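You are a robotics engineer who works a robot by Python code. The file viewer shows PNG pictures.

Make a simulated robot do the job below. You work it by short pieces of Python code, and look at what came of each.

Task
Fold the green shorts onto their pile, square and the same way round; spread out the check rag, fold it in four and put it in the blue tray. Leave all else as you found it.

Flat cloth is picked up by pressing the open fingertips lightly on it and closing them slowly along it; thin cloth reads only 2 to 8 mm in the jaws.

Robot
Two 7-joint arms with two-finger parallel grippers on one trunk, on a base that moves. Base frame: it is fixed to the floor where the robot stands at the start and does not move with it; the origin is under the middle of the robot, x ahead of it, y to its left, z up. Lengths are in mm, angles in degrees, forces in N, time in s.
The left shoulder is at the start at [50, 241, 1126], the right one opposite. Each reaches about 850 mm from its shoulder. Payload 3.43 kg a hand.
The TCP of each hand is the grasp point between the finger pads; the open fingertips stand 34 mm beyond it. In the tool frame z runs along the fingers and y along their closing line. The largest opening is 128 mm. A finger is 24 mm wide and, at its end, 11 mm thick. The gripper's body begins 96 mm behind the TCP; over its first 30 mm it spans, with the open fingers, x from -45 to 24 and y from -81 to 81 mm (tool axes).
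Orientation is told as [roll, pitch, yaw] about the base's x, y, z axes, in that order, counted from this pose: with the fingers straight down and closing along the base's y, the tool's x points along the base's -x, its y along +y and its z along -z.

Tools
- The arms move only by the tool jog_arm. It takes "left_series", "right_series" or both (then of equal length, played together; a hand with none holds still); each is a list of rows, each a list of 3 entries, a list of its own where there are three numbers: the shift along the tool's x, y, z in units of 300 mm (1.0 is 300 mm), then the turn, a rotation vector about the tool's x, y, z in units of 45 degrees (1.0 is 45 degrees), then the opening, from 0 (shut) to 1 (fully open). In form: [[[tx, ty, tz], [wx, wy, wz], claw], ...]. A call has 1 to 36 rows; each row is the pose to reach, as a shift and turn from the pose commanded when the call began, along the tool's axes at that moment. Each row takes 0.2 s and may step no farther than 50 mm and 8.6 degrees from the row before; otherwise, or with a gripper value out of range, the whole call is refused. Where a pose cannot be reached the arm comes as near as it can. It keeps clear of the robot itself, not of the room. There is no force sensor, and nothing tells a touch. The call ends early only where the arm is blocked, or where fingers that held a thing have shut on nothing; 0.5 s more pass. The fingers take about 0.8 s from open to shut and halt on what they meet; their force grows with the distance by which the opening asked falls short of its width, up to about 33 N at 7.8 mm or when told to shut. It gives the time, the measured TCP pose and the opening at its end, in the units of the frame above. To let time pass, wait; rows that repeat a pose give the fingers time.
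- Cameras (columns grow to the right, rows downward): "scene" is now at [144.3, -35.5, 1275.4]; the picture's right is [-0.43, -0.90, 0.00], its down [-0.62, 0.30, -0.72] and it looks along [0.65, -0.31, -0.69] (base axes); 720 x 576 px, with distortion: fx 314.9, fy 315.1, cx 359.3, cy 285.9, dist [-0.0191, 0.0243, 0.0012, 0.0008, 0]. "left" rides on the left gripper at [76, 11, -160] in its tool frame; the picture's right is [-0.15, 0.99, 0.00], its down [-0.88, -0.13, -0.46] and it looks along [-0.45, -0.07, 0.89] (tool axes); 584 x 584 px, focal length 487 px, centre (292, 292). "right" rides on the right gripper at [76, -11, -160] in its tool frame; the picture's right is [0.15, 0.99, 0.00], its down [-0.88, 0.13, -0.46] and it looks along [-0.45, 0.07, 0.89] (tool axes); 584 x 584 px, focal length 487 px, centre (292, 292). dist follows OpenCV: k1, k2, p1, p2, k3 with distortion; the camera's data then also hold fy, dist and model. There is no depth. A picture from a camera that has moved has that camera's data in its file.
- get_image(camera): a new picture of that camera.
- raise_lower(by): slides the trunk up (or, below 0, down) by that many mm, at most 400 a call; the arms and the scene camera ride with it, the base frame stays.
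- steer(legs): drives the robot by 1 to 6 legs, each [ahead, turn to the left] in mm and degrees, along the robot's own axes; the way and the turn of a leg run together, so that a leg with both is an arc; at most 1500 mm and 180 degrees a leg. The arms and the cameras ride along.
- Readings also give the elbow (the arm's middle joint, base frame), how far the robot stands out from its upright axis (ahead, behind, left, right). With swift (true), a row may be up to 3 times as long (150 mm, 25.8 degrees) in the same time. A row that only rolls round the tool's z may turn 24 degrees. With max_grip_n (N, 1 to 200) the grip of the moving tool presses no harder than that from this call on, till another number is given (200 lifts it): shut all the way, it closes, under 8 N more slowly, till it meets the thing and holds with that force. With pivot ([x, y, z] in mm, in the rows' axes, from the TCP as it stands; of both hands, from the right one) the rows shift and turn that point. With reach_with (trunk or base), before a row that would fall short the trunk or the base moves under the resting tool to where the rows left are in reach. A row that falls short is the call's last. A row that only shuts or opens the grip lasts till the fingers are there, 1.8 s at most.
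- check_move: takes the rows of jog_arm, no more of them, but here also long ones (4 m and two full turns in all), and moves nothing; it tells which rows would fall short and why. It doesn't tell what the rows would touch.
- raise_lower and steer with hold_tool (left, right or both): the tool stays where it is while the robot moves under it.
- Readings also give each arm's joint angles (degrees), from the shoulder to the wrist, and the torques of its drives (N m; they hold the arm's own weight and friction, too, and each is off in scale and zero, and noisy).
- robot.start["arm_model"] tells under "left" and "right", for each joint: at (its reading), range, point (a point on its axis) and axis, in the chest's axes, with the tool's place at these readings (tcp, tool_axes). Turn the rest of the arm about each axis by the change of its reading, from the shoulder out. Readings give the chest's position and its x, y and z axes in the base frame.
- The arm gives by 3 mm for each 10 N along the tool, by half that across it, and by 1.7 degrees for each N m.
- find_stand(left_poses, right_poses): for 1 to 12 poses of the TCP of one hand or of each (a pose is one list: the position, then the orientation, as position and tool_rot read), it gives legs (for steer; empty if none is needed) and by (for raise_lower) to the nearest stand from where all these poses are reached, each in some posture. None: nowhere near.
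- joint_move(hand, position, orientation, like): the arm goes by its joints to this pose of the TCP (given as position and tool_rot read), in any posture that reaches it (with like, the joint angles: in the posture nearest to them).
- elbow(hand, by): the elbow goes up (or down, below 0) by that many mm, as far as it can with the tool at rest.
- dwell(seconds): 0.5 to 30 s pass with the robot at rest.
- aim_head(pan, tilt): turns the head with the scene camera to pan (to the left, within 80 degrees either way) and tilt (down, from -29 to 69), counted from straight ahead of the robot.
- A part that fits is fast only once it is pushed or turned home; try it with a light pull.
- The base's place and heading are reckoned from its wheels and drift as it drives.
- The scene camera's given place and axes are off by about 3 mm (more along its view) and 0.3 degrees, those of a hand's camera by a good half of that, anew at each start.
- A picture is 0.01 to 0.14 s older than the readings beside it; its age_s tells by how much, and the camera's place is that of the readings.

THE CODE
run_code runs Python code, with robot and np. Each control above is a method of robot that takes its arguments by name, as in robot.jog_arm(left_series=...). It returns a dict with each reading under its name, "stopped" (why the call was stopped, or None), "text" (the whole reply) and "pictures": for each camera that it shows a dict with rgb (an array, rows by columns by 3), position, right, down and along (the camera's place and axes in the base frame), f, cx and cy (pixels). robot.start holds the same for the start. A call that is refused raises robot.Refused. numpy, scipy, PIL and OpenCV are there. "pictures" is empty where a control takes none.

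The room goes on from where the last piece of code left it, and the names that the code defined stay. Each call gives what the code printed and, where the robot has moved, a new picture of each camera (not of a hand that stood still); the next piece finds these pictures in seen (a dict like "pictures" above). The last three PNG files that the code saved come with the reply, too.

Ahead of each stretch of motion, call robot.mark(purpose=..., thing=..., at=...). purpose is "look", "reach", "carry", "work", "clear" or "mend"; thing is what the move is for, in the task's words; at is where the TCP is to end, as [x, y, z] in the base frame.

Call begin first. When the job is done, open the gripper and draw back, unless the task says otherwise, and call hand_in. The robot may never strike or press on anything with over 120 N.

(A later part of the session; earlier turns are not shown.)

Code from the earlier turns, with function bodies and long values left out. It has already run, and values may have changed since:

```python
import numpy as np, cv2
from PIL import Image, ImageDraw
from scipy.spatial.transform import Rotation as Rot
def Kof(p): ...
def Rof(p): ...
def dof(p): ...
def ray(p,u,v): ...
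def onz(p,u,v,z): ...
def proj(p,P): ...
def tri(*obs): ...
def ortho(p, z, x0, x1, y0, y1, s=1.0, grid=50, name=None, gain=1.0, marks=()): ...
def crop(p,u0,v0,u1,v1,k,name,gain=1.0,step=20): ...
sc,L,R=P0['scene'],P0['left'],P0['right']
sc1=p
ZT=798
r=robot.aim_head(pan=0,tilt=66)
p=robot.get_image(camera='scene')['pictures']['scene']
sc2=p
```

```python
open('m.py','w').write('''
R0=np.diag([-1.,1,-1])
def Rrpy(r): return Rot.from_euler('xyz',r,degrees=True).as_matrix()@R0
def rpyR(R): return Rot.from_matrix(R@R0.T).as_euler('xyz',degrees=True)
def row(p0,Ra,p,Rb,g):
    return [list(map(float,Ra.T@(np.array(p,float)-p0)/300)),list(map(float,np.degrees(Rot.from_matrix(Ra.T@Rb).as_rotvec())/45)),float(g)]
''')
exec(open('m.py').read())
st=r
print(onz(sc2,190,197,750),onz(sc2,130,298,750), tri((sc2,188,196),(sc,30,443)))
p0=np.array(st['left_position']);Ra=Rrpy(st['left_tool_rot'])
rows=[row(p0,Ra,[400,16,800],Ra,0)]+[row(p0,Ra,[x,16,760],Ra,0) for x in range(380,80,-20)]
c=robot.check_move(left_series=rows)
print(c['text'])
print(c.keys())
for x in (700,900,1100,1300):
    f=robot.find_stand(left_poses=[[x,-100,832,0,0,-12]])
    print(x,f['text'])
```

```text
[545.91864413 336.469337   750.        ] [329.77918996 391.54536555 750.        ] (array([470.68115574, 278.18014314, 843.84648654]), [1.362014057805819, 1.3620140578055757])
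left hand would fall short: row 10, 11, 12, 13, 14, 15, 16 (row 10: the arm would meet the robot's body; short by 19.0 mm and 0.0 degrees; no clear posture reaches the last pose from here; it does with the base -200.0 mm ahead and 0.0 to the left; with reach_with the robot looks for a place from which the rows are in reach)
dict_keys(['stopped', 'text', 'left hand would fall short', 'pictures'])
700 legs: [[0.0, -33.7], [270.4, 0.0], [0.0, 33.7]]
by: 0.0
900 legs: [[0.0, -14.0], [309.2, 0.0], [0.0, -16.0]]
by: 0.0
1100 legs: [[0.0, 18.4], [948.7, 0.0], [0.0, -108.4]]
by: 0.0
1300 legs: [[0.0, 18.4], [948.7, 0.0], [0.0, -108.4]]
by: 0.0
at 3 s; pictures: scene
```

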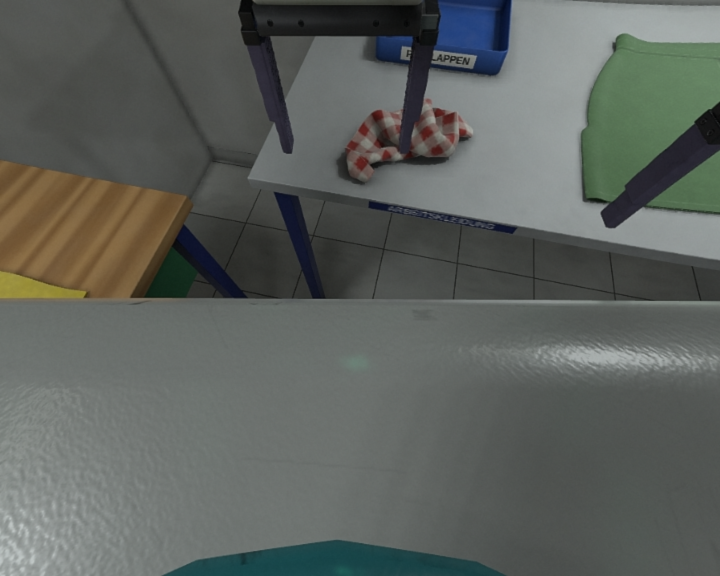

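```python
TH=np.radians(-12.67); nT=np.array([np.cos(TH),np.sin(TH)]); tT=np.array([-np.sin(TH),np.cos(TH)])
def ab(a,b): return a*nT+b*tT
def toab(p): return np.array([p[0]*nT[0]+p[1]*nT[1],p[0]*tT[0]+p[1]*tT[1]])
def endpose(legs,x=-2.3,y=4.6,h=-0.1):
    for d,t in legs:
        tr=np.radians(t);hr=np.radians(h)
        c=d if abs(tr)<1e-6 else 2*d/tr*np.sin(tr/2)
        x+=c*np.cos(hr+tr/2);y+=c*np.sin(hr+tr/2);h+=t
    return x,y,h
for a in (900,950,1000,1040,1080,1120):
  for b in (-450,-600,-750):
    q=ab(a,b)
    f=robot.find_stand(left_poses=[[q[0],q[1],832,0,0,-12]])
    if f.get('legs') is None: print(a,b,f['text']);continue
    x,y,h=endpose(f['legs']); t=toab([x,y])
    print(a,b,'-> gap',round(492-t[0]),'b',round(t[1]),'head rel',round(h+12.67),f['by'])
# body probe with horizontal fingers pointing back at the robot is not needed; probe with closed hand at several heights
for z in (560,660,760,860,960):
    rows=[row(p0,Ra,[400,16,z],Ra,0)]+[row(p0,Ra,[x,16,z],Ra,0) for x in range(300,80,-10)]
    c=robot.check_move(left_series=rows); print(z,c['text'][:170])
```

```text
900 -450 -> gap 251 b -403 head rel -47 0.0
900 -600 -> gap 186 b -695 head rel -17 0.0
900 -750 -> gap 137 b -915 head rel -2 0.0
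950 -450 -> gap 235 b -476 head rel -47 0.0
950 -600 -> gap 219 b -549 head rel -47 0.0
950 -750 -> gap 219 b -549 head rel -77 0.0
1000 -450 -> gap 194 b -313 head rel -77 -100.0
1000 -600 -> gap 219 b -549 head rel -77 0.0
1000 -750 -> gap 202 b -622 head rel -77 -100.0
1040 -450 -> gap 194 b -313 head rel -77 -100.0
1040 -600 -> gap 186 b -695 head rel -77 -100.0
1040 -750 -> gap 186 b -695 head rel -77 -100.0
1080 -450 -> gap 194 b -313 head rel -77 -100.0
1080 -600 -> gap 186 b -695 head rel -77 -100.0
1080 -750 -> gap 186 b -695 head rel -77 -100.0
1120 -450 legs: None
by: None
1120 -600 -> gap 186 b -695 head rel -77 -100.0
1120 -750 -> gap 186 b -695 head rel -77 -100.0
560 left hand would fall short: row 12, 13, 14, 15, 16, 17, 18, 19, 20, 21, 22, 23 (row 12: the arm would meet the robot's body; short by 8.0 mm and 0.0 degrees; no clear pos
660 left hand would fall short: row 12, 13, 14, 15, 16, 17, 18, 19, 20, 21, 22, 23 (row 12: the arm would meet the robot's body; short by 8.0 mm and 0.0 degrees; no clear pos
760 left hand would fall short: row 9, 10, 11, 12, 13, 14, 15, 16, 17, 18, 19, 20, 21, 22, 23 (row 9: the arm would meet the robot's body; short by 9.0 mm and 0.0 degrees; no
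860 left hand would fall short: row 10, 11, 12, 13, 14, 15, 16, 17, 18, 19, 20, 21, 22, 23 (row 10: the arm would meet the robot's body; short by 11.0 mm and 0.0 degrees; no 
960 left hand would fall short: row 8, 9, 10, 11, 12, 13, 14, 15, 16, 17, 18, 19, 20, 21, 22, 23 (row 8: the arm would meet the robot's body; short by 9.0 mm and 0.0 degrees;
at 3 s; pictures: scene
```

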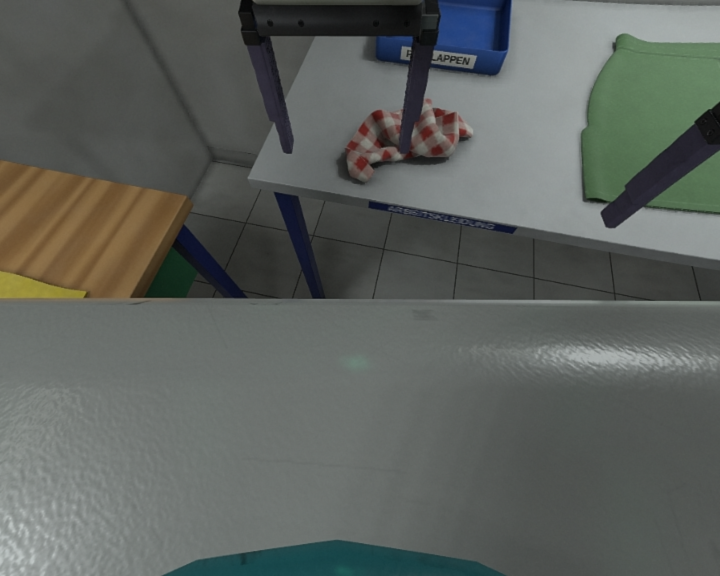

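```python
open('k.py','w').write('''
from scipy.optimize import least_squares
AM=robot.start['arm_model']
def fk(hand,q,pts=False):
    m=AM[hand];R=np.eye(3);t=np.zeros(3);P=[]
    for i in range(7):
        ax=np.array(m['axis'][i]);ax=ax/np.linalg.norm(ax);pt=np.array(m['point'][i])
        P.append(R@pt+t)
        Ri=Rot.from_rotvec(ax*np.radians(q[i]-m['at'][i])).as_matrix()
        t=t+R@(pt-Ri@pt);R=R@Ri
    p=R@np.array(m['tcp'])+t;Rt=R@np.array(m['tool_axes']).T
    return (p,Rt,np.array(P)) if pts else (p,Rt)
def ik(hand,p,Rt,q0=None,w=0.02):
    m=AM[hand];rg=np.array(m['range']);lo=rg[:,0]+3;hi=rg[:,1]-3
    q0=np.clip(np.array(m['at'] if q0 is None else q0,float),lo+.1,hi-.1)
    def f(q):
        a,b=fk(hand,q);return np.r_[a-p,3*np.degrees(Rot.from_matrix(b@Rt.T).as_rotvec()),w*(q-q0)]
    s=least_squares(f,q0,bounds=(lo,hi),max_nfev=60);e=f(s.x)
    return s.x,np.linalg.norm(e[:3]),np.linalg.norm(e[3:6])/3
def Rz(d): return Rot.from_euler('z',d,degrees=True).as_matrix()
''')
exec(open('k.py').read())
def tocam_table(p):
    # the same picture, with its camera told in table axes
    q=dict(p);M=Rz(12.67)
    for k in('position','right','down','along'): q[k]=M@np.array(p[k],float)
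    return q
a1=ortho(tocam_table(sc),ZT+5,450,1250,-1500,350,0.8,0)
a2=ortho(tocam_table(sc2),ZT+5,450,1250,-1000,-150,1.3,50,'a.png',1.3)
a3=ortho(tocam_table(sc),ZT+5,450,1250,-1000,-150,1.3,50,'b.png',1.3)
a3=ortho(tocam_table(sc1),ZT+30,450,1250,-1550,-700,1.3,50,'c.png',1.3)
```

```text
at 3 s; pictures: a.png, b.png, c.png
```

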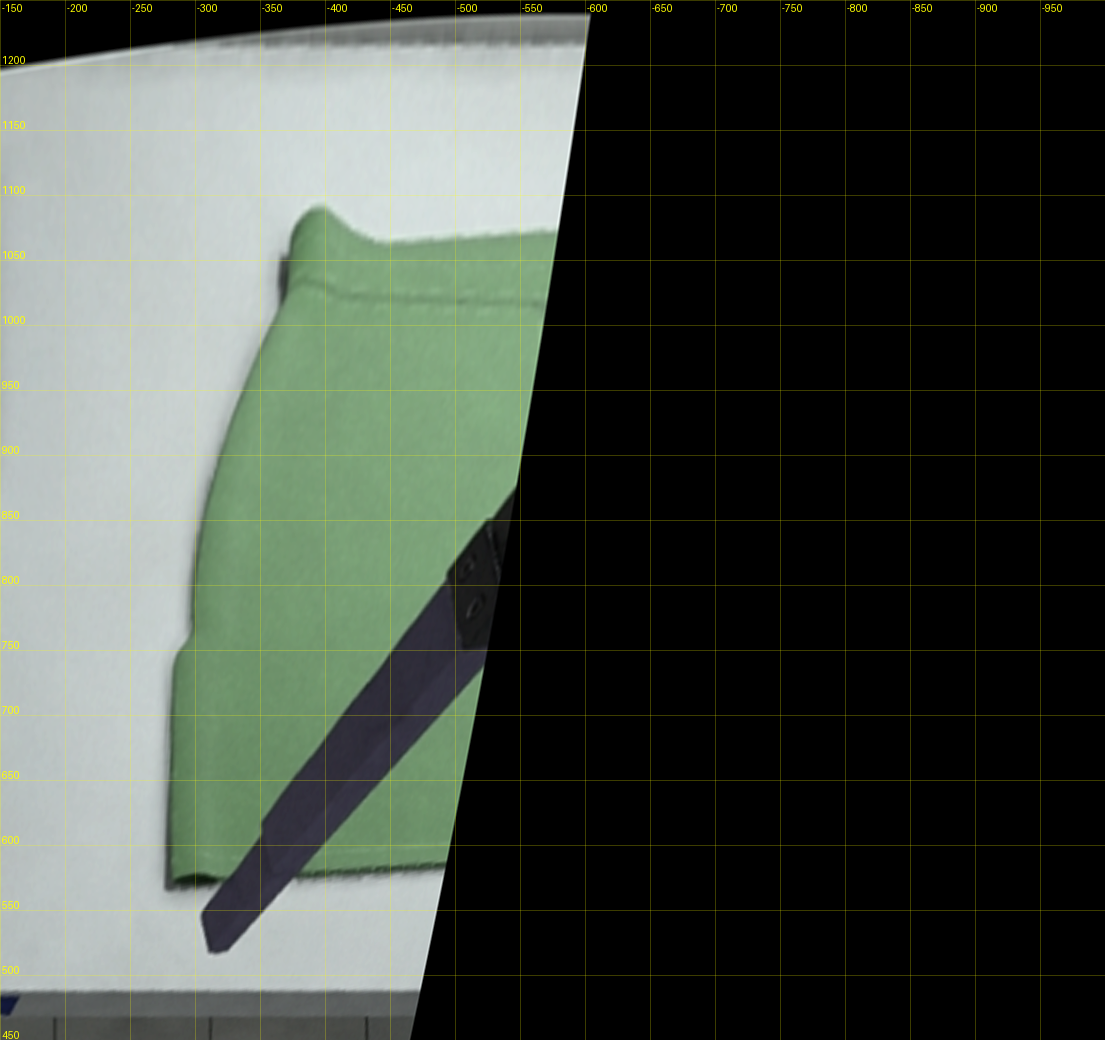

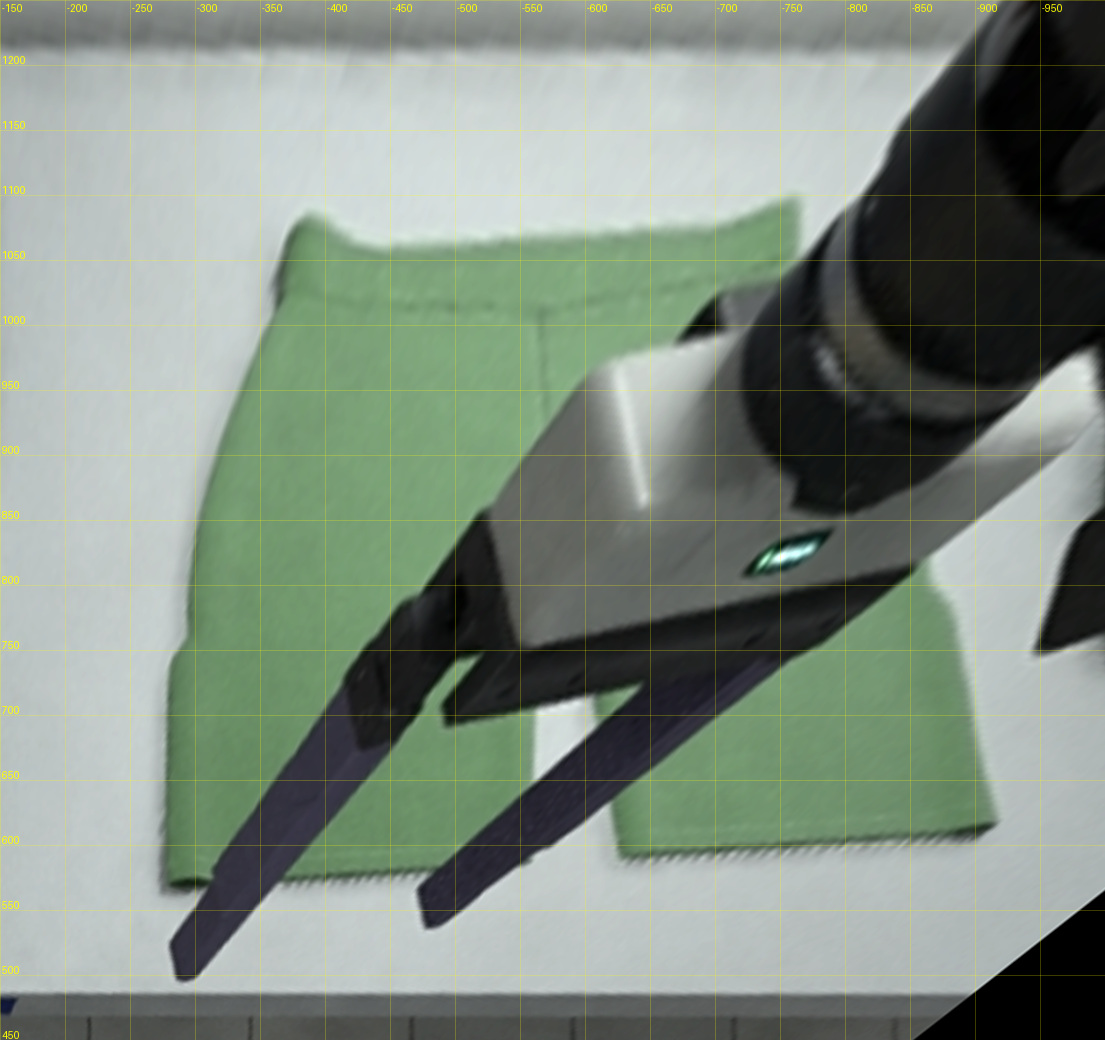

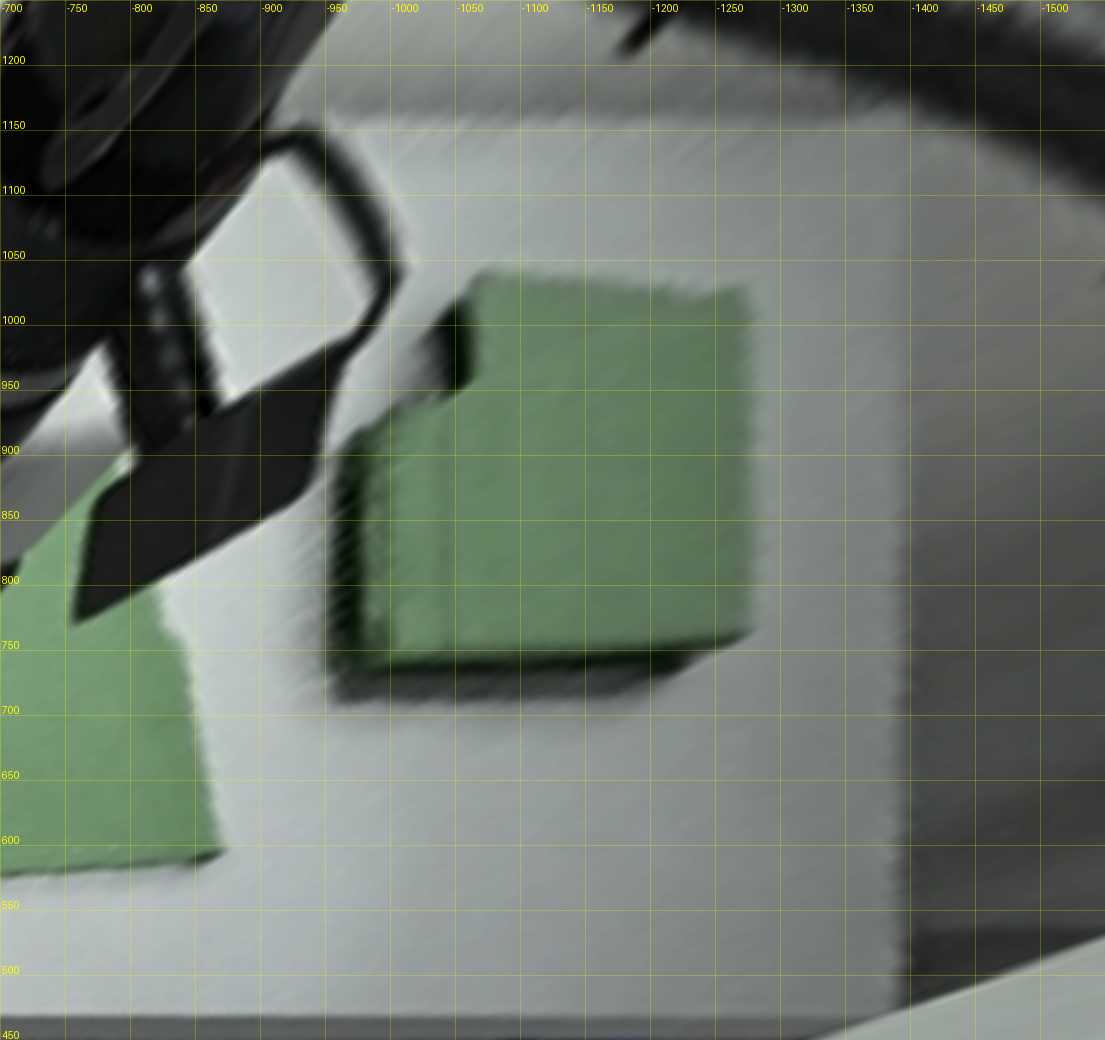

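```python
M=Rz(12.67)   # base frame -> table axes (a: into the table, b: left along it)
def tool(zdir,ydir):
    z=np.array(zdir,float);z/=np.linalg.norm(z);y=np.array(ydir,float);y-=z*(y@z);y/=np.linalg.norm(y)
    return np.stack([np.cross(y,z),y,z],1)
def dirn(az,tilt):
    az,t=np.radians([az,tilt]);return np.array([np.sin(t)*np.cos(az),np.sin(t)*np.sin(az),-np.cos(t)])
def hz(az): return np.array([np.cos(np.radians(az)),np.sin(np.radians(az)),0])
def test(stand,hand,tip,R,cz=1125.8,q0=None):
    Q=Rz(-stand[2]);p=Q@(np.array(tip,float)-34*R[:,2]-np.array([stand[0],stand[1],cz]))
    q,e,ea=ik(hand,p,Q@R,q0);P=fk(hand,q,True)[2]
    print(hand,'tcp',p.round(),'err %.1f %.1f'%(e,ea),'q',q.round(),'elb',P[3].round(),'wr',P[5].round());return q
S1=(305,-420,-75);S2=(305-78,-420+290,-75)
for yd in (90,-90):
  print('y dir',yd)
  q=test(S1,'right',[640,-895,800],tool(dirn(-15,20),hz(yd-15)))
  test(S2,'right',[595,-284,815],tool(dirn(0,42),hz(yd)),q0=q)
  q=test(S1,'left',[1050,-740,800],tool(dirn(5,15),hz(yd+5)))
  test(S2,'left',[1031,-366,815],tool(dirn(-60,45),hz(yd)),q0=q)
# side of the body at table height
Rs=Rrpy([0,0,-90])
rows=[row(p0,Ra,[350,350,900],Ra,0),row(p0,Ra,[100,400,700],Rs,0),row(p0,Ra,[0,380,620],Rs,0)]+[row(p0,Ra,[0,y,620],Rs,0) for y in range(360,60,-15)]
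print(robot.check_move(left_series=rows)['text'][:260])
```

```text
y dir 90
right tcp [ 540.  191. -294.] err 234.5 28.1 q [ -63.  144.   52.  118.  -95.   15. -156.] elb [ 287. -411.  107.] wr [ 390. -163.  -29.]
right tcp [ 238.  294. -286.] err 272.8 18.3 q [ -63.  144.   56.  141. -129.    9. -125.] elb [ 287. -410.  108.] wr [ 269. -143.  -28.]
left tcp [ 500.  628. -293.] err 0.0 0.0 q [  87.   65.  -99.   59. -100.   75. -103.] elb [199. 514. -11.] wr [490. 568. -65.]
left tcp [ 413.  709. -287.] err 0.0 0.0 q [  97.  104. -117.   82.  -79.   25. -142.] elb [ -4. 547. -16.] wr [ 252.  666. -120.]
y dir -90
right tcp [ 540.  191. -294.] err 234.5 28.1 q [-63. 144.  52. 118. -95.  15.  24.] elb [ 287. -411.  107.] wr [ 390. -163.  -29.]
right tcp [ 238.  294. -286.] err 272.8 18.3 q [ -63.  144.   56.  141. -129.    9.   55.] elb [ 287. -410.  108.] wr [ 269. -143.  -28.]
left tcp [ 500.  628. -293.] err 73.3 54.9 q [  98.   67. -144.   89. -161.   45. -169.] elb [182. 523.   3.] wr [ 387.  479. -213.]
left tcp [ 413.  709. -287.] err 90.4 54.2 q [  96.   72. -144.   82. -161.   48. -169.] elb [160. 532.  -5.] wr [ 367.  535. -223.]
left hand would fall short: row 2, 3, 4, 5, 6, 7, 8, 9, 10, 11, 12, 13, 14, 15, 16, 17, 18, 19, 20, 21, 22, 23 (row 2: joint 7 at its end (1 is at the shoulder); short by 195.0 mm and 54.0 degrees; no clear posture reaches the last pose from here; it does with
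at 3 s; pictures: scene
```

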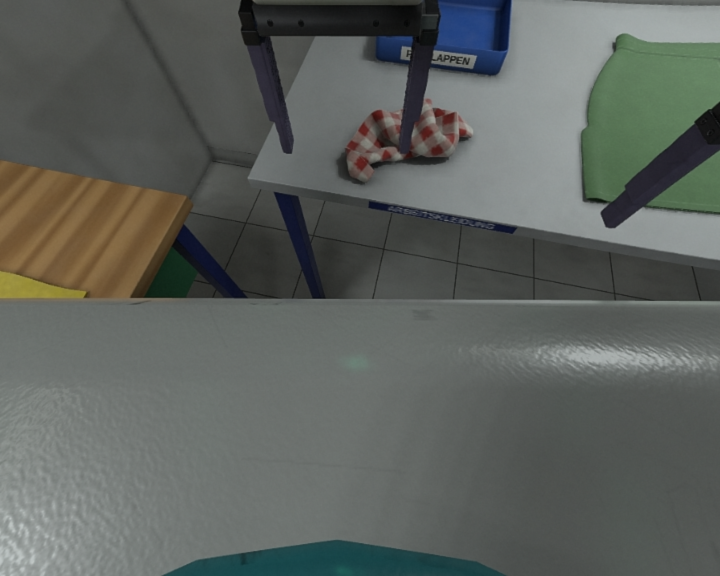

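```python
qR0=[100,10,85,89,79,98,104]
print(fk('right',qR0)[0].round(),rpyR(fk('right',qR0)[1]).round())
for qq in ([100,10,-85,89,-79,98,-104],[100,10,85,89,79,98,-104],[100,10,85,89,-79,98,-104]):
    print(qq,fk('right',qq)[0].round(),rpyR(fk('right',qq)[1]).round())
Rs=Rrpy([0,0,90])
rows=[row(p0,Ra,[350,350,900],Ra,0),row(p0,Ra,[100,450,700],Rs,0),row(p0,Ra,[0,400,620],Rs,0)]+[row(p0,Ra,[0,y,620],Rs,0) for y in range(360,60,-15)]
print(robot.check_move(left_series=rows)['text'][:260])
```

```text
[ 314. -593. -160.] [  4.   2. -24.]
[100, 10, -85, 89, -79, 98, -104] [ 419.   10. -141.] [-1.  1.  4.]
[100, 10, 85, 89, 79, 98, -104] [ 314. -593. -160.] [  -5.   -0. -176.]
[100, 10, 85, 89, -79, 98, -104] [ 242. -554.  291.] [174. -23. -23.]
left hand would fall short: row 3, 4, 5, 6, 7, 8, 9, 10, 11, 12, 13, 14, 15, 16, 17, 18, 19, 20, 21, 22, 23 (row 3: joint 3, 5 at its end (1 is at the shoulder); short by 48.0 mm and 0.0 degrees; no clear posture reaches the last pose from here; it does with t
at 3 s; pictures: scene
```

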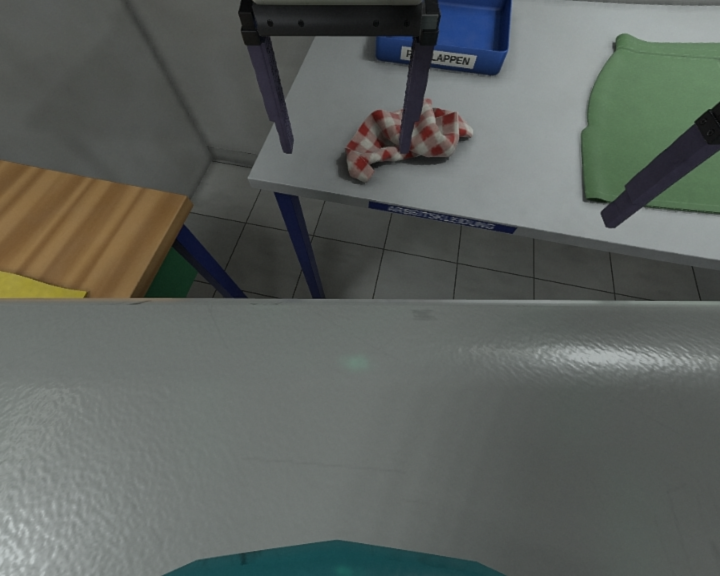

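```python
qN=[100,10,-85,89,-79,98,-104]
for S1 in [(305,-420,-75),(305,-450,-70)]:
 D=320;S2=(S1[0]-D*np.cos(np.radians(S1[2])),S1[1]-D*np.sin(np.radians(S1[2])),S1[2]);print(S1,S2)
 for yd in (90,-90):
  print('y dir',yd)
  q=test(S1,'right',[640,-895,800],tool(dirn(-15,25),hz(yd-15)),q0=qN[:6]+[100 if yd<0 else -100])
  test(S2,'right',[595,-284,815],tool(dirn(0,45),hz(yd)),q0=q)
c=robot.check_move(right_series=[row(np.array(st['right_position']),Rrpy(st['right_tool_rot']),[420,-150,970],Rrpy([0,0,45]),1),row(np.array(st['right_position']),Rrpy(st['right_tool_rot']),[540,100,950],Rrpy([25,0,0]),1)],left_series=[row(p0,Ra,[450,400,1000],Ra,1)]*2)
print(c['text'])
```

```text
(305, -420, -75) (np.float64(222.17790556719336), np.float64(-110.90373558749815), -75)
y dir 90
right tcp [ 538.  188. -295.] err 2.2 1.6 q [  87.  -11. -104.   57.  -90.   52. -169.] elb [ 350. -161.  -18.] wr [480. 102. -82.]
right tcp [ 257.  292. -287.] err 0.0 0.0 q [  69.  -14. -100.  100. -144.   57. -129.] elb [ 326. -148. -109.] wr [ 214.  131. -120.]
y dir -90
right tcp [ 538.  188. -295.] err 0.0 0.0 q [ 83. -11. -96.  54. -96.  58.   7.] elb [ 347. -160.  -40.] wr [489. 102. -81.]
right tcp [ 257.  292. -287.] err 0.0 0.0 q [  63.  -13.  -96.  100. -146.   60.   45.] elb [ 315. -152. -135.] wr [ 214.  131. -120.]
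(305, -450, -70) (np.float64(195.553554135786), np.float64(-149.29836134850933), -70)
y dir 90
right tcp [ 524.  151. -295.] err 0.0 0.0 q [  84.   -3.  -97.   69. -101.   58. -160.] elb [ 357. -207.  -35.] wr [467.  69. -81.]
right tcp [ 255.  307. -287.] err 0.0 0.0 q [  67.  -18.  -99.   97. -148.   61. -124.] elb [ 315. -127. -116.] wr [ 198.  150. -120.]
y dir -90
right tcp [ 524.  151. -295.] err 0.0 0.0 q [  85.   -3.  -98.   69. -101.   57.   20.] elb [ 357. -206.  -32.] wr [467.  69. -81.]
right tcp [ 255.  307. -287.] err 0.0 0.0 q [  67.  -18. -100.   97. -147.   61.   56.] elb [ 316. -127. -114.] wr [ 198.  150. -120.]
right hand would fall short: row 2 (row 2: joint 1, 2 at its end (1 is at the shoulder); short by 242.0 mm and 45.0 degrees; another posture of the arm reaches the last pose; with reach_with the robot looks for a place from which the rows are in reach)
at 3 s; pictures: scene
```

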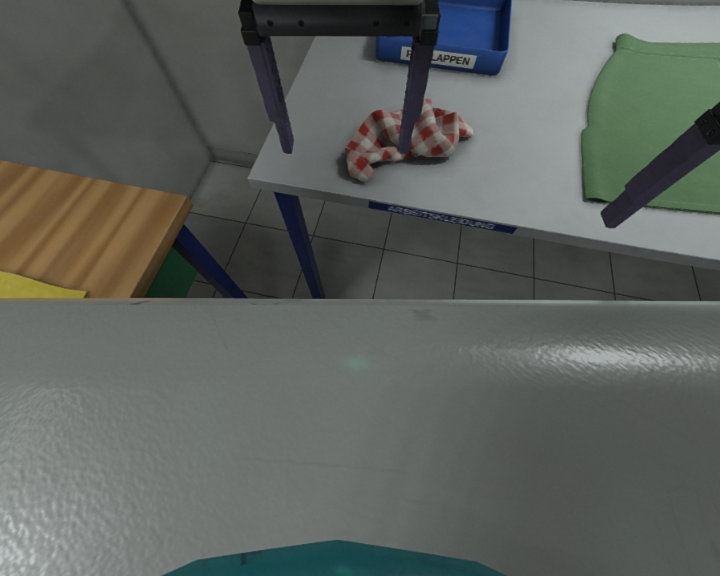

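```python
def tb(p): return M.T@np.array(p,float)      # table axes -> base frame
def where(r):
    x,y,h=r['robot x, y, heading'];t=M@np.array([x,y,0]);print('robot a,b,heading',t[:2].round(),round(h+12.67,1),'stopped',r['stopped'],'chest z',r['chest position'][2])
    for s in('left','right'):
        R=M@Rrpy(r[s+'_tool_rot']);p=M@np.array(r[s+'_position'])
        print(s,'tcp',p.round(1),'tip',(p+34*R[:,2]).round(1),'z',R[:,2].round(2),'y',R[:,1].round(2),'w',r[s+'_gripper_width'],'q',np.round(r[s+'_joint angles']),'tq',r[s+'_joint torques'])
def shot(c,n=1):
    ps=[robot.get_image(camera=c)['pictures'][c] for _ in range(n)];p=dict(ps[-1])
    p['rgb']=np.mean([q['rgb'] for q in ps],0).round().astype(np.uint8);return tocam_table(p)
robot.mark(purpose="reach",thing="green shorts",at=[float(v) for v in tb([640,-895,930])])
r=robot.steer(legs=[[0,-51.6],[547,-33]]);where(r)
r=robot.aim_head(pan=38,tilt=42)
s3=shot('scene',4)
Image.fromarray(s3['rgb']).resize((1440,1152),Image.LANCZOS).save('a.png')
ortho(s3,ZT+5,450,1250,-1500,-200,1.1,50,'b.png',1.3);
```

```text
robot a,b,heading [ 294. -420.] -70.2 stopped stopped in leg 2: the robot was blocked (the scanner: something stands in the base's way); the commanded pose is now the measured one chest z 1125.8
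left tcp [ 456.3 -826.7  999.5] tip [ 456.3 -826.7  965.5] z [ 0.  0. -1.] y [0.94 0.33 0.  ] w 128.0 q [ 102.   14.  -85.   89.  -79.   98. -104.] tq [12.45, 0.93, 6.08, -1.34, -0.02, 0.05, -0.01]
right tcp [  69.8 -873.9  970. ] tip [  69.8 -873.9  936. ] z [ 0.  0. -1.] y [0.94 0.33 0.  ] w 128.0 q [ -20.  110.   26.  120.  -71.   85. -143.] tq [7.0, 8.22, 5.69, -1.76, 0.06, -0.01, 0.0]
at 14 s; pictures: scene, right, left, a.png, b.png
```

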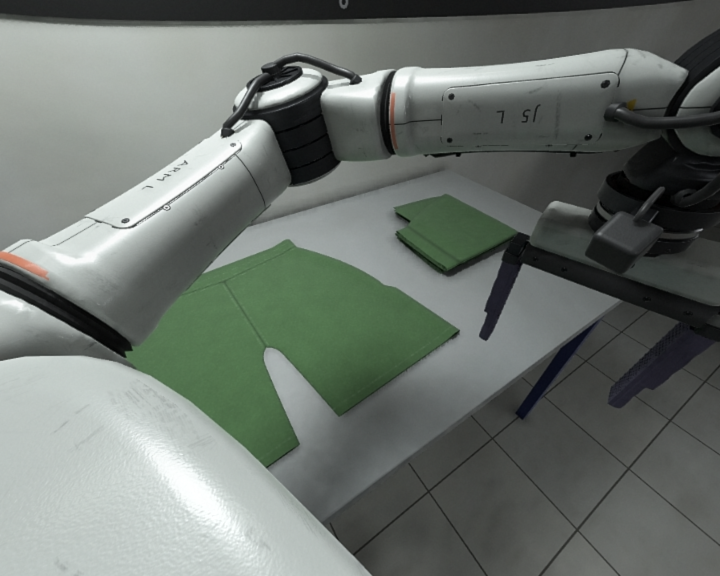

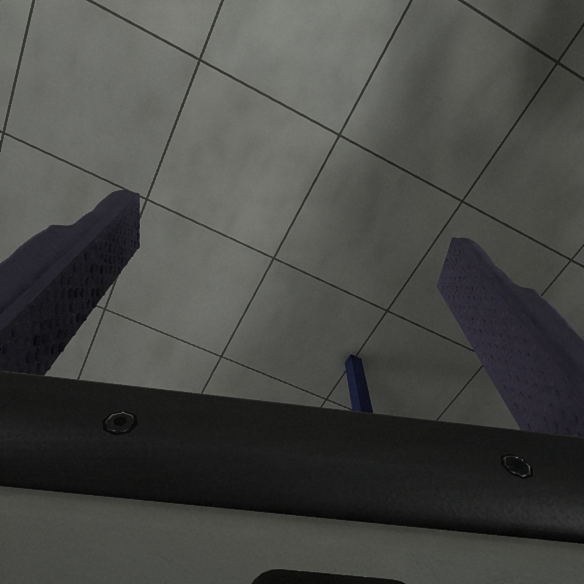

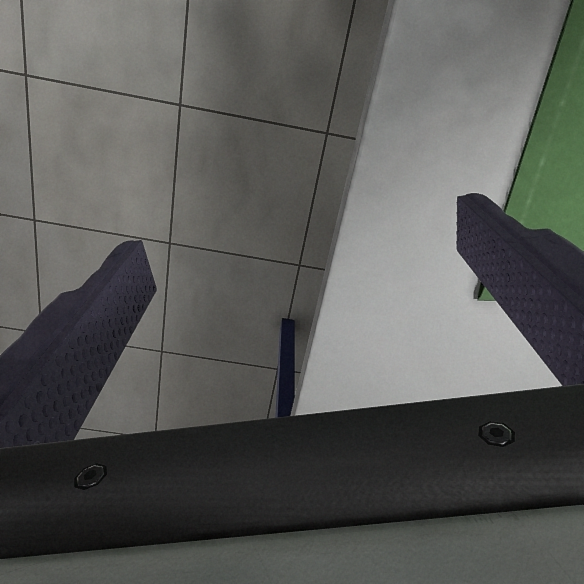

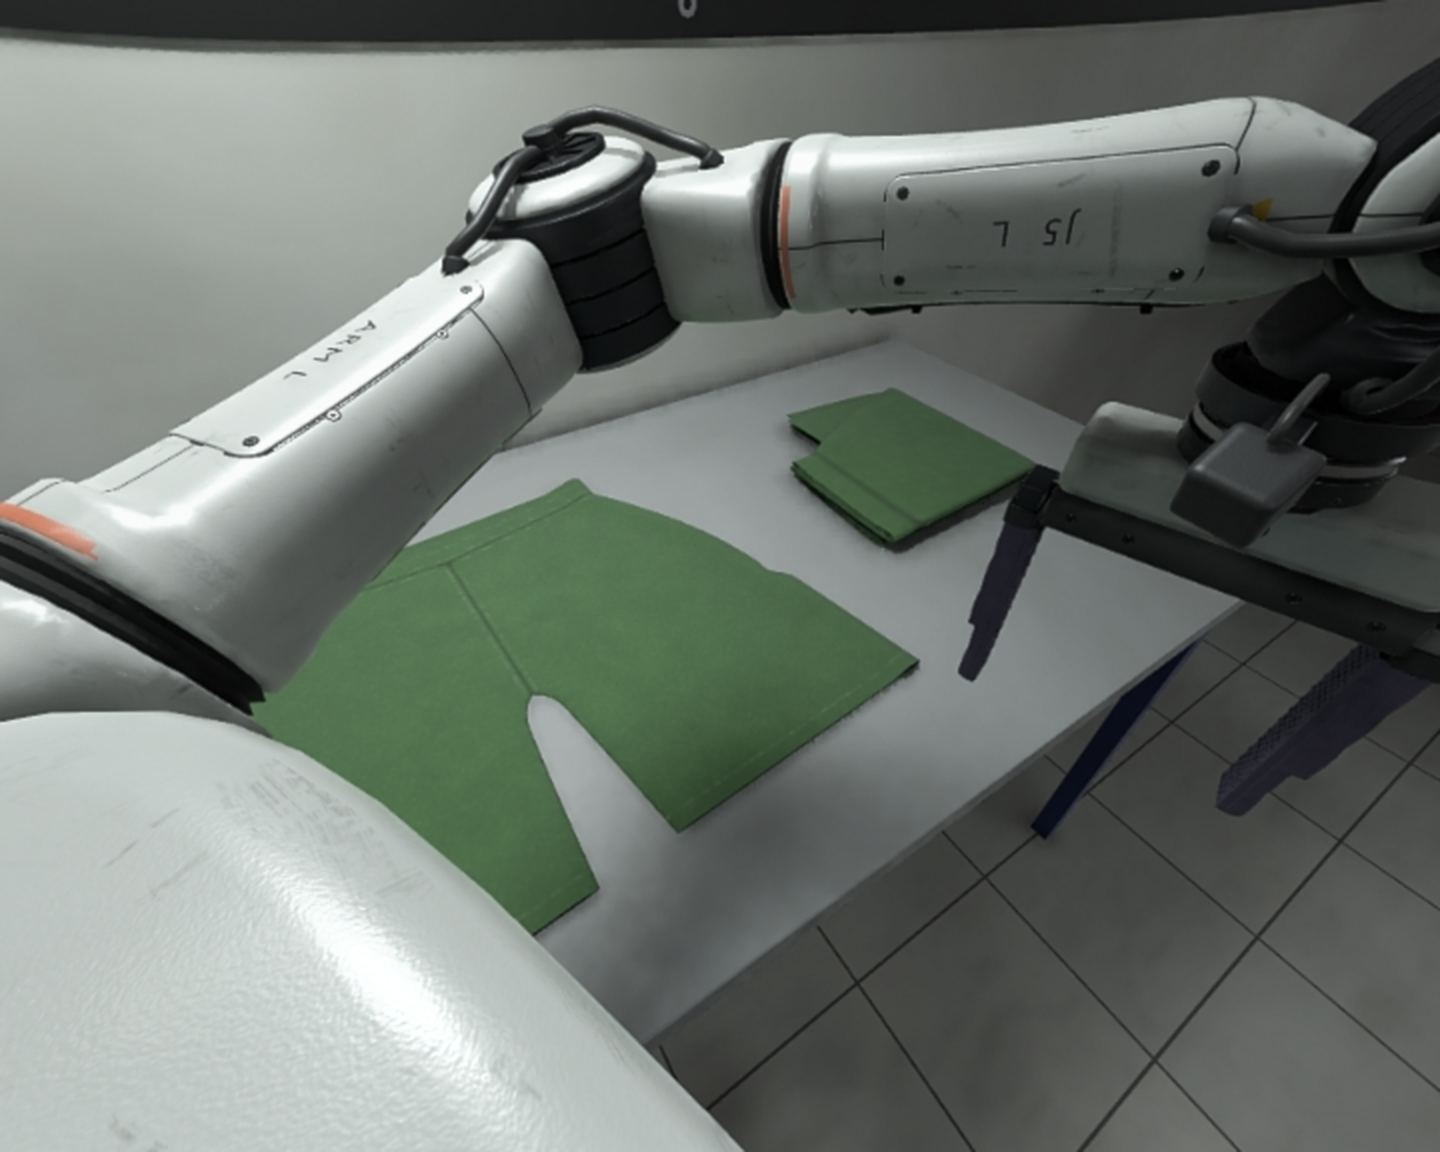

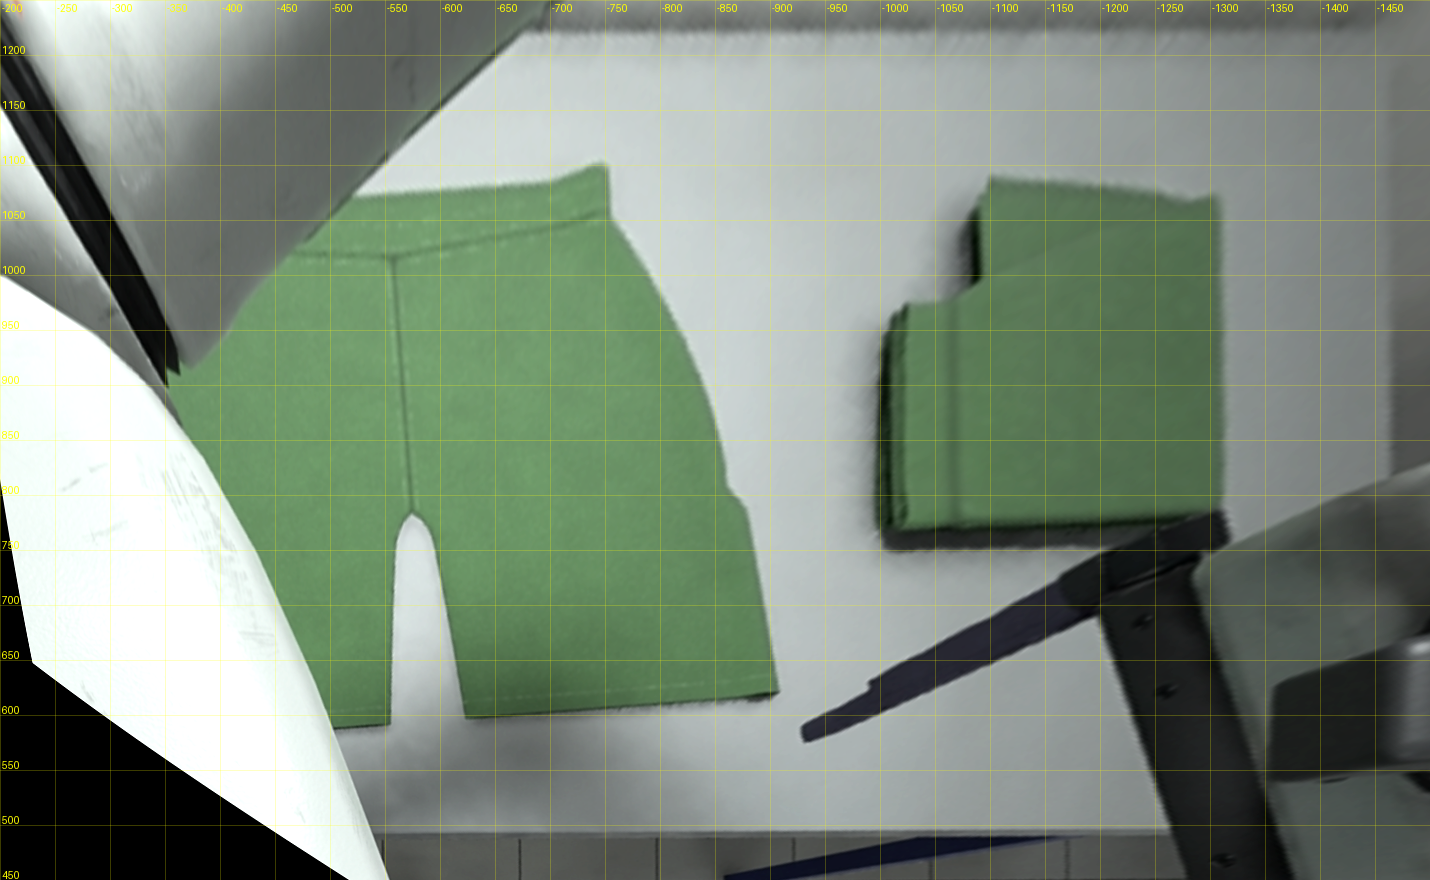

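```python
s3=shot('scene',12)
crop(s3,385,185,530,285,10,'a.png',1.6,10)
crop(s3,180,225,470,480,4,'b.png',1.5,20)
l3=shot('left',4)
s0=tocam_table(sc);s1=tocam_table(sc1);s2=tocam_table(sc2)
print('hem R corner',tri((s3,458.7,331),(s0,668.5,241.5)),tri((s3,458.7,331),(s1,359.5,219)))
print('hem inner',tri((s3,339,415),(s0,577,263)))
```

```text
hem R corner (array([ 612.7413997 , -900.41354929,  809.71353829]), [3.376606287604925, 3.3766062876049245]) (array([ 616.0789901 , -905.07539798,  804.28488014]), [2.9187550891110337, 2.918755089111023])
hem inner (array([ 592.19035171, -624.63877373,  808.35242972]), [3.6688036274172515, 3.668803627417233])
at 14 s; pictures: a.png, b.png
```

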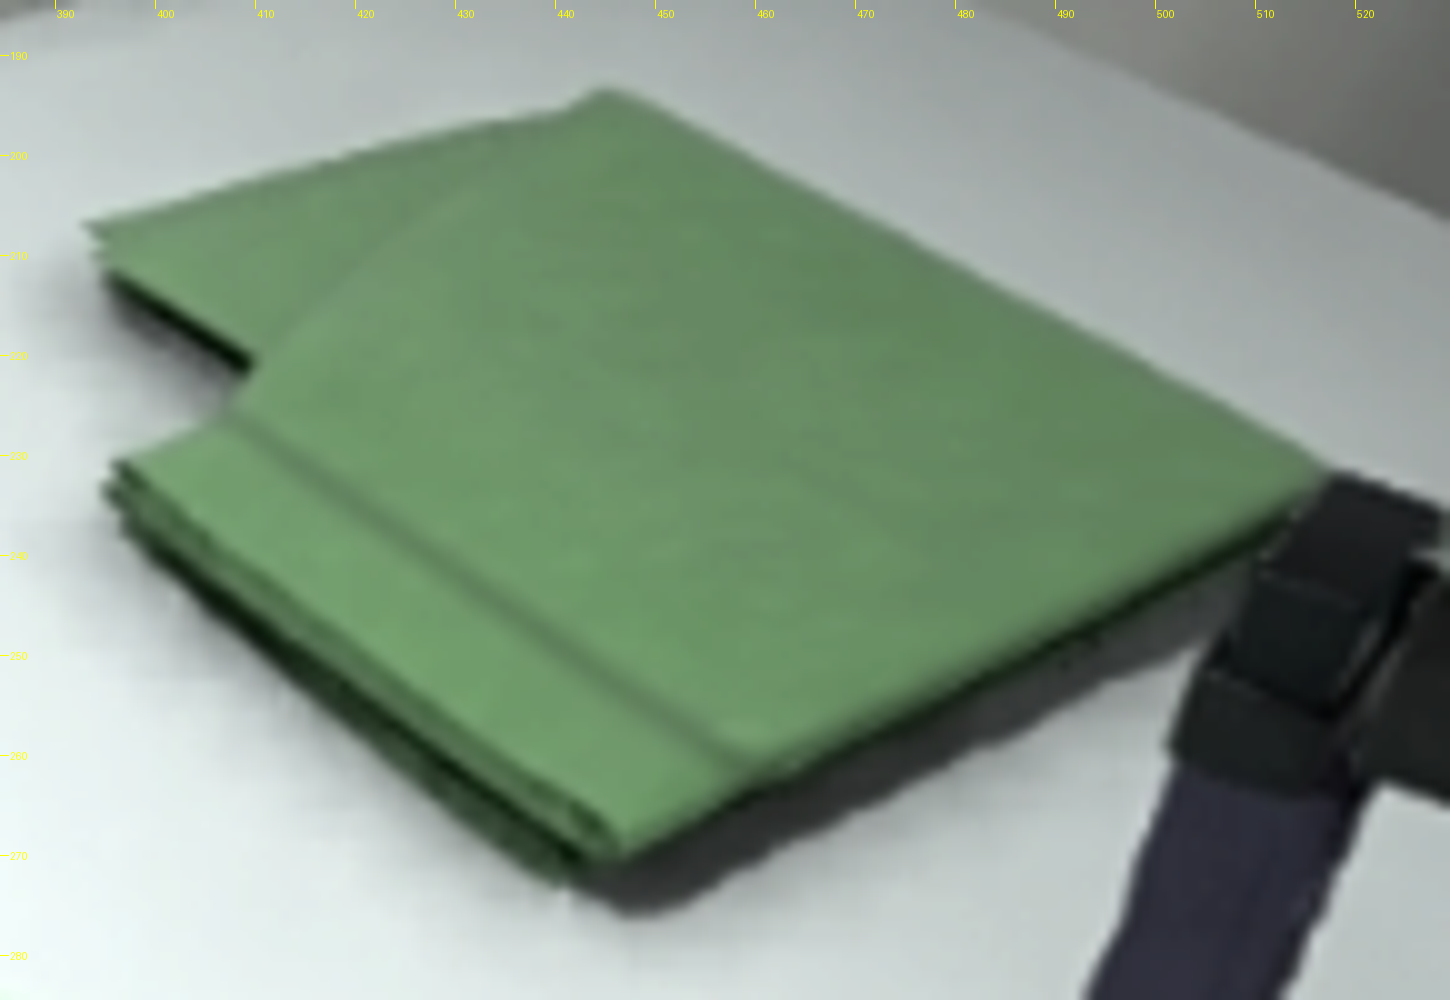

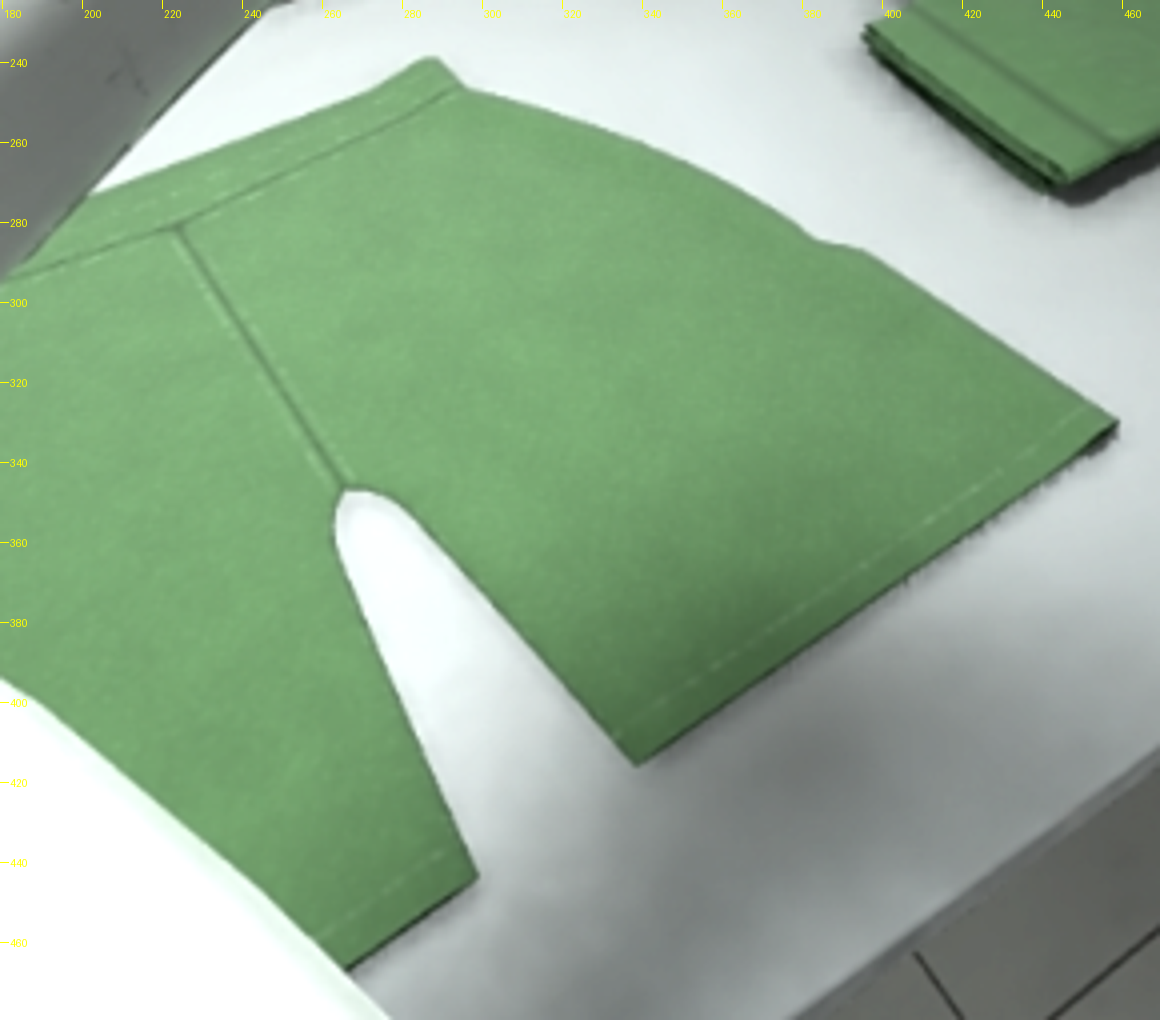

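```python
open('mv.py','w').write('''
from scipy.interpolate import PchipInterpolator
from scipy.spatial.transform import Slerp
CMD={}
def sync(r,hands=('left','right')):
    for s in hands: CMD[s]=[M@np.array(r[s+'_position']),M@Rrpy(r[s+'_tool_rot']),CMD[s][2] if s in CMD else r[s+'_gripper_width']]
def tipof(s): return CMD[s][0]+34*CMD[s][1][:,2]
def plan(keys,v=38.,w=6.5,ns=None,start=None):
    # keys: hand -> list of (tip, R or None, opening mm or None), table axes
    start=start or CMD;K={}
    for s,ks in keys.items():
        p,R,g=start[s];L=[(p+34*R[:,2],R,g)]
        for t,Rk,gk in ks: L.append((L[-1][0] if t is None else np.array(t,float),L[-1][1] if Rk is None else Rk,L[-1][2] if gk is None else gk))
        K[s]=L
    m=len(next(iter(K.values())))-1;N=[]
    for i in range(m):
        n=1
        for L in K.values():
            a,b=L[i],L[i+1]
            n=max(n,np.linalg.norm((b[0]-34*b[1][:,2])-(a[0]-34*a[1][:,2]))/v,np.degrees(Rot.from_matrix(a[1].T@b[1]).magnitude())/w)
        N.append(max(n,ns[i] if ns else 0))
    T=np.r_[0,np.cumsum(N)];n=int(np.ceil(T[-1]-1e-6))
    while True:
        ts=np.arange(1,n+1)*T[-1]/n;out={};ok=True
        for s,L in K.items():
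            P=PchipInterpolator(T,np.array([l[0] for l in L]))(ts);Rs=Slerp(T,Rot.from_matrix(np.array([l[1] for l in L])))(np.clip(ts,0,T[-1])).as_matrix()
            G=np.interp(ts,T,[l[2] for l in L]);o=[(P[i]-34*Rs[i][:,2],Rs[i],G[i]) for i in range(n)];out[s]=o
            pr=start[s]
            for x in o:
                if np.linalg.norm(x[0]-pr[0])>49 or np.degrees(Rot.from_matrix(pr[1].T@x[1]).magnitude())>8.4: ok=False
                pr=x
        if ok: return out
        n+=1
def rowsof(out,i0,i1):
    return {s+'_series':[row(CMD[s][0],CMD[s][1],p,R,np.clip(g/128,0,1)) for p,R,g in o[i0:i1]] for s,o in out.items()}
def check(keys,**k):
    out=plan(keys,**k);n=len(next(iter(out.values())));idx=np.unique(np.linspace(0,n-1,min(n,36)).round().astype(int))
    t=robot.check_move(**rowsof({s:[o[i] for i in idx] for s,o in out.items()},0,99))['text'];print(n,'rows:',t);return t
def go(keys,extra={},**k):
    out=plan(keys,**k);n=len(next(iter(out.values())));nc=-(-n//36);cuts=np.linspace(0,n,nc+1).round().astype(int)
    for i0,i1 in zip(cuts[:-1],cuts[1:]):
        r=robot.jog_arm(**rowsof(out,i0,i1),**extra)
        for s,o in out.items(): CMD[s]=list(o[i1-1])
        if r['stopped'] or 'short' in r['text']:
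            print('!!',r['stopped'],[l for l in r['text'].split(chr(10)) if 'short' in l]);sync(r,out.keys());break
    return r
def mark(purpose,thing,tip): robot.mark(purpose=purpose,thing=thing,at=[round(float(v),1) for v in tb(tip)])
''')
exec(open('mv.py').read())
sync(r)
RL=tool(dirn(4,12),hz(94)); RR=tool(dirn(-3,24),hz(-93))
WG=np.array([1058,-722,800.]);HG=np.array([645,-880,800.])
kl={'left':[([760,-760,950],tool(dirn(4,5),hz(60)),100),(WG+[-15,0,85],RL,68)]}
check(kl)
S=(294,-420,-70.2)
q=test(S,'right',HG,RR,q0=[85,-3,-98,69,-101,57,20])
q=test(S,'right',HG-90*RR[:,2],RR,q0=q)
ql=test(S,'left',WG,RL)
```

```text
16 rows: every row is in reach
right tcp [ 546.  162. -295.] err 0.0 0.0 q [ 82.  -8. -93.  54. -93.  60.  -6.] elb [ 352. -180.  -44.] wr [509.  73. -79.]
right tcp [ 532.  128. -213.] err 0.0 0.0 q [ 90.   2. -90.  69. -90.  66.   0.] elb [ 360. -229.    1.] wr [495.  40.   3.]
left tcp [ 541.  610. -293.] err 0.0 0.0 q [  86.   56.  -97.   45.  -95.   76. -115.] elb [240. 486. -16.] wr [528. 562. -62.]
at 14 s; pictures: scene
```

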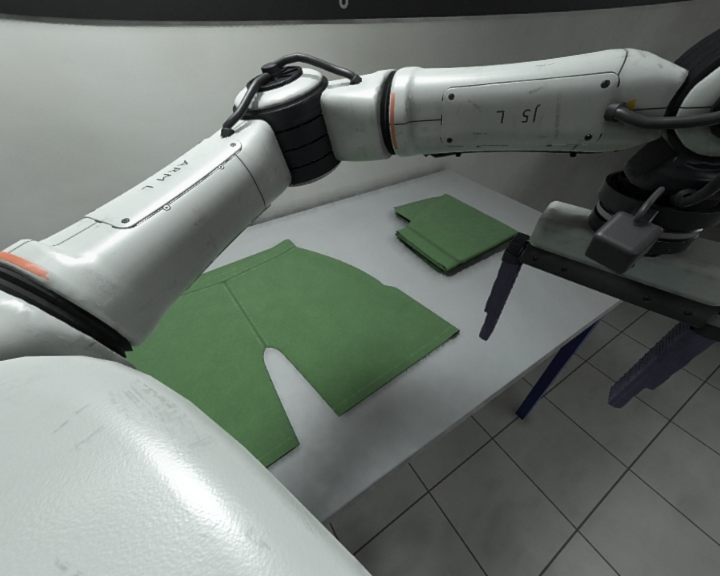

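```python
mark("reach","green shorts, right waist corner",WG+[-15,0,50+34])
r=go(kl)
tipR=HG-105*RR[:,2]
mark("reach","green shorts, right hem corner",tipR-34*RR[:,2])
r=robot.joint_move(hand='right',position=[float(v) for v in tb(tipR-34*RR[:,2])],orientation=[float(v) for v in rpyR(M.T@RR)],like=[float(v) for v in q])
sync(r,['right']);where(r)
l4=shot('left',4);r4=shot('right',4);s4=shot('scene',4)
```

```text
robot a,b,heading [ 294. -420.] -70.2 stopped None chest z 1126.0
left tcp [1036.  -722.1  918.2] tip [1043.  -721.7  884.9] z [ 0.21  0.01 -0.98] y [-0.07  1.    0.  ] w 67.8 q [  94.   59.  -93.   53. -100.   87. -112.] tq [11.57, -0.33, 4.56, -0.54, -0.19, -0.08, -0.05]
right tcp [ 588.7 -877.   927. ] tip [ 602.5 -877.6  895.9] z [ 0.4  -0.02 -0.91] y [-0.05 -1.   -0.  ] w 128.0 q [ 91.   2. -88.  69. -90.  68.  -0.] tq [14.7, 0.4, 6.46, 0.11, -0.02, -0.61, -0.04]
at 22 s; pictures: scene, right, left
```

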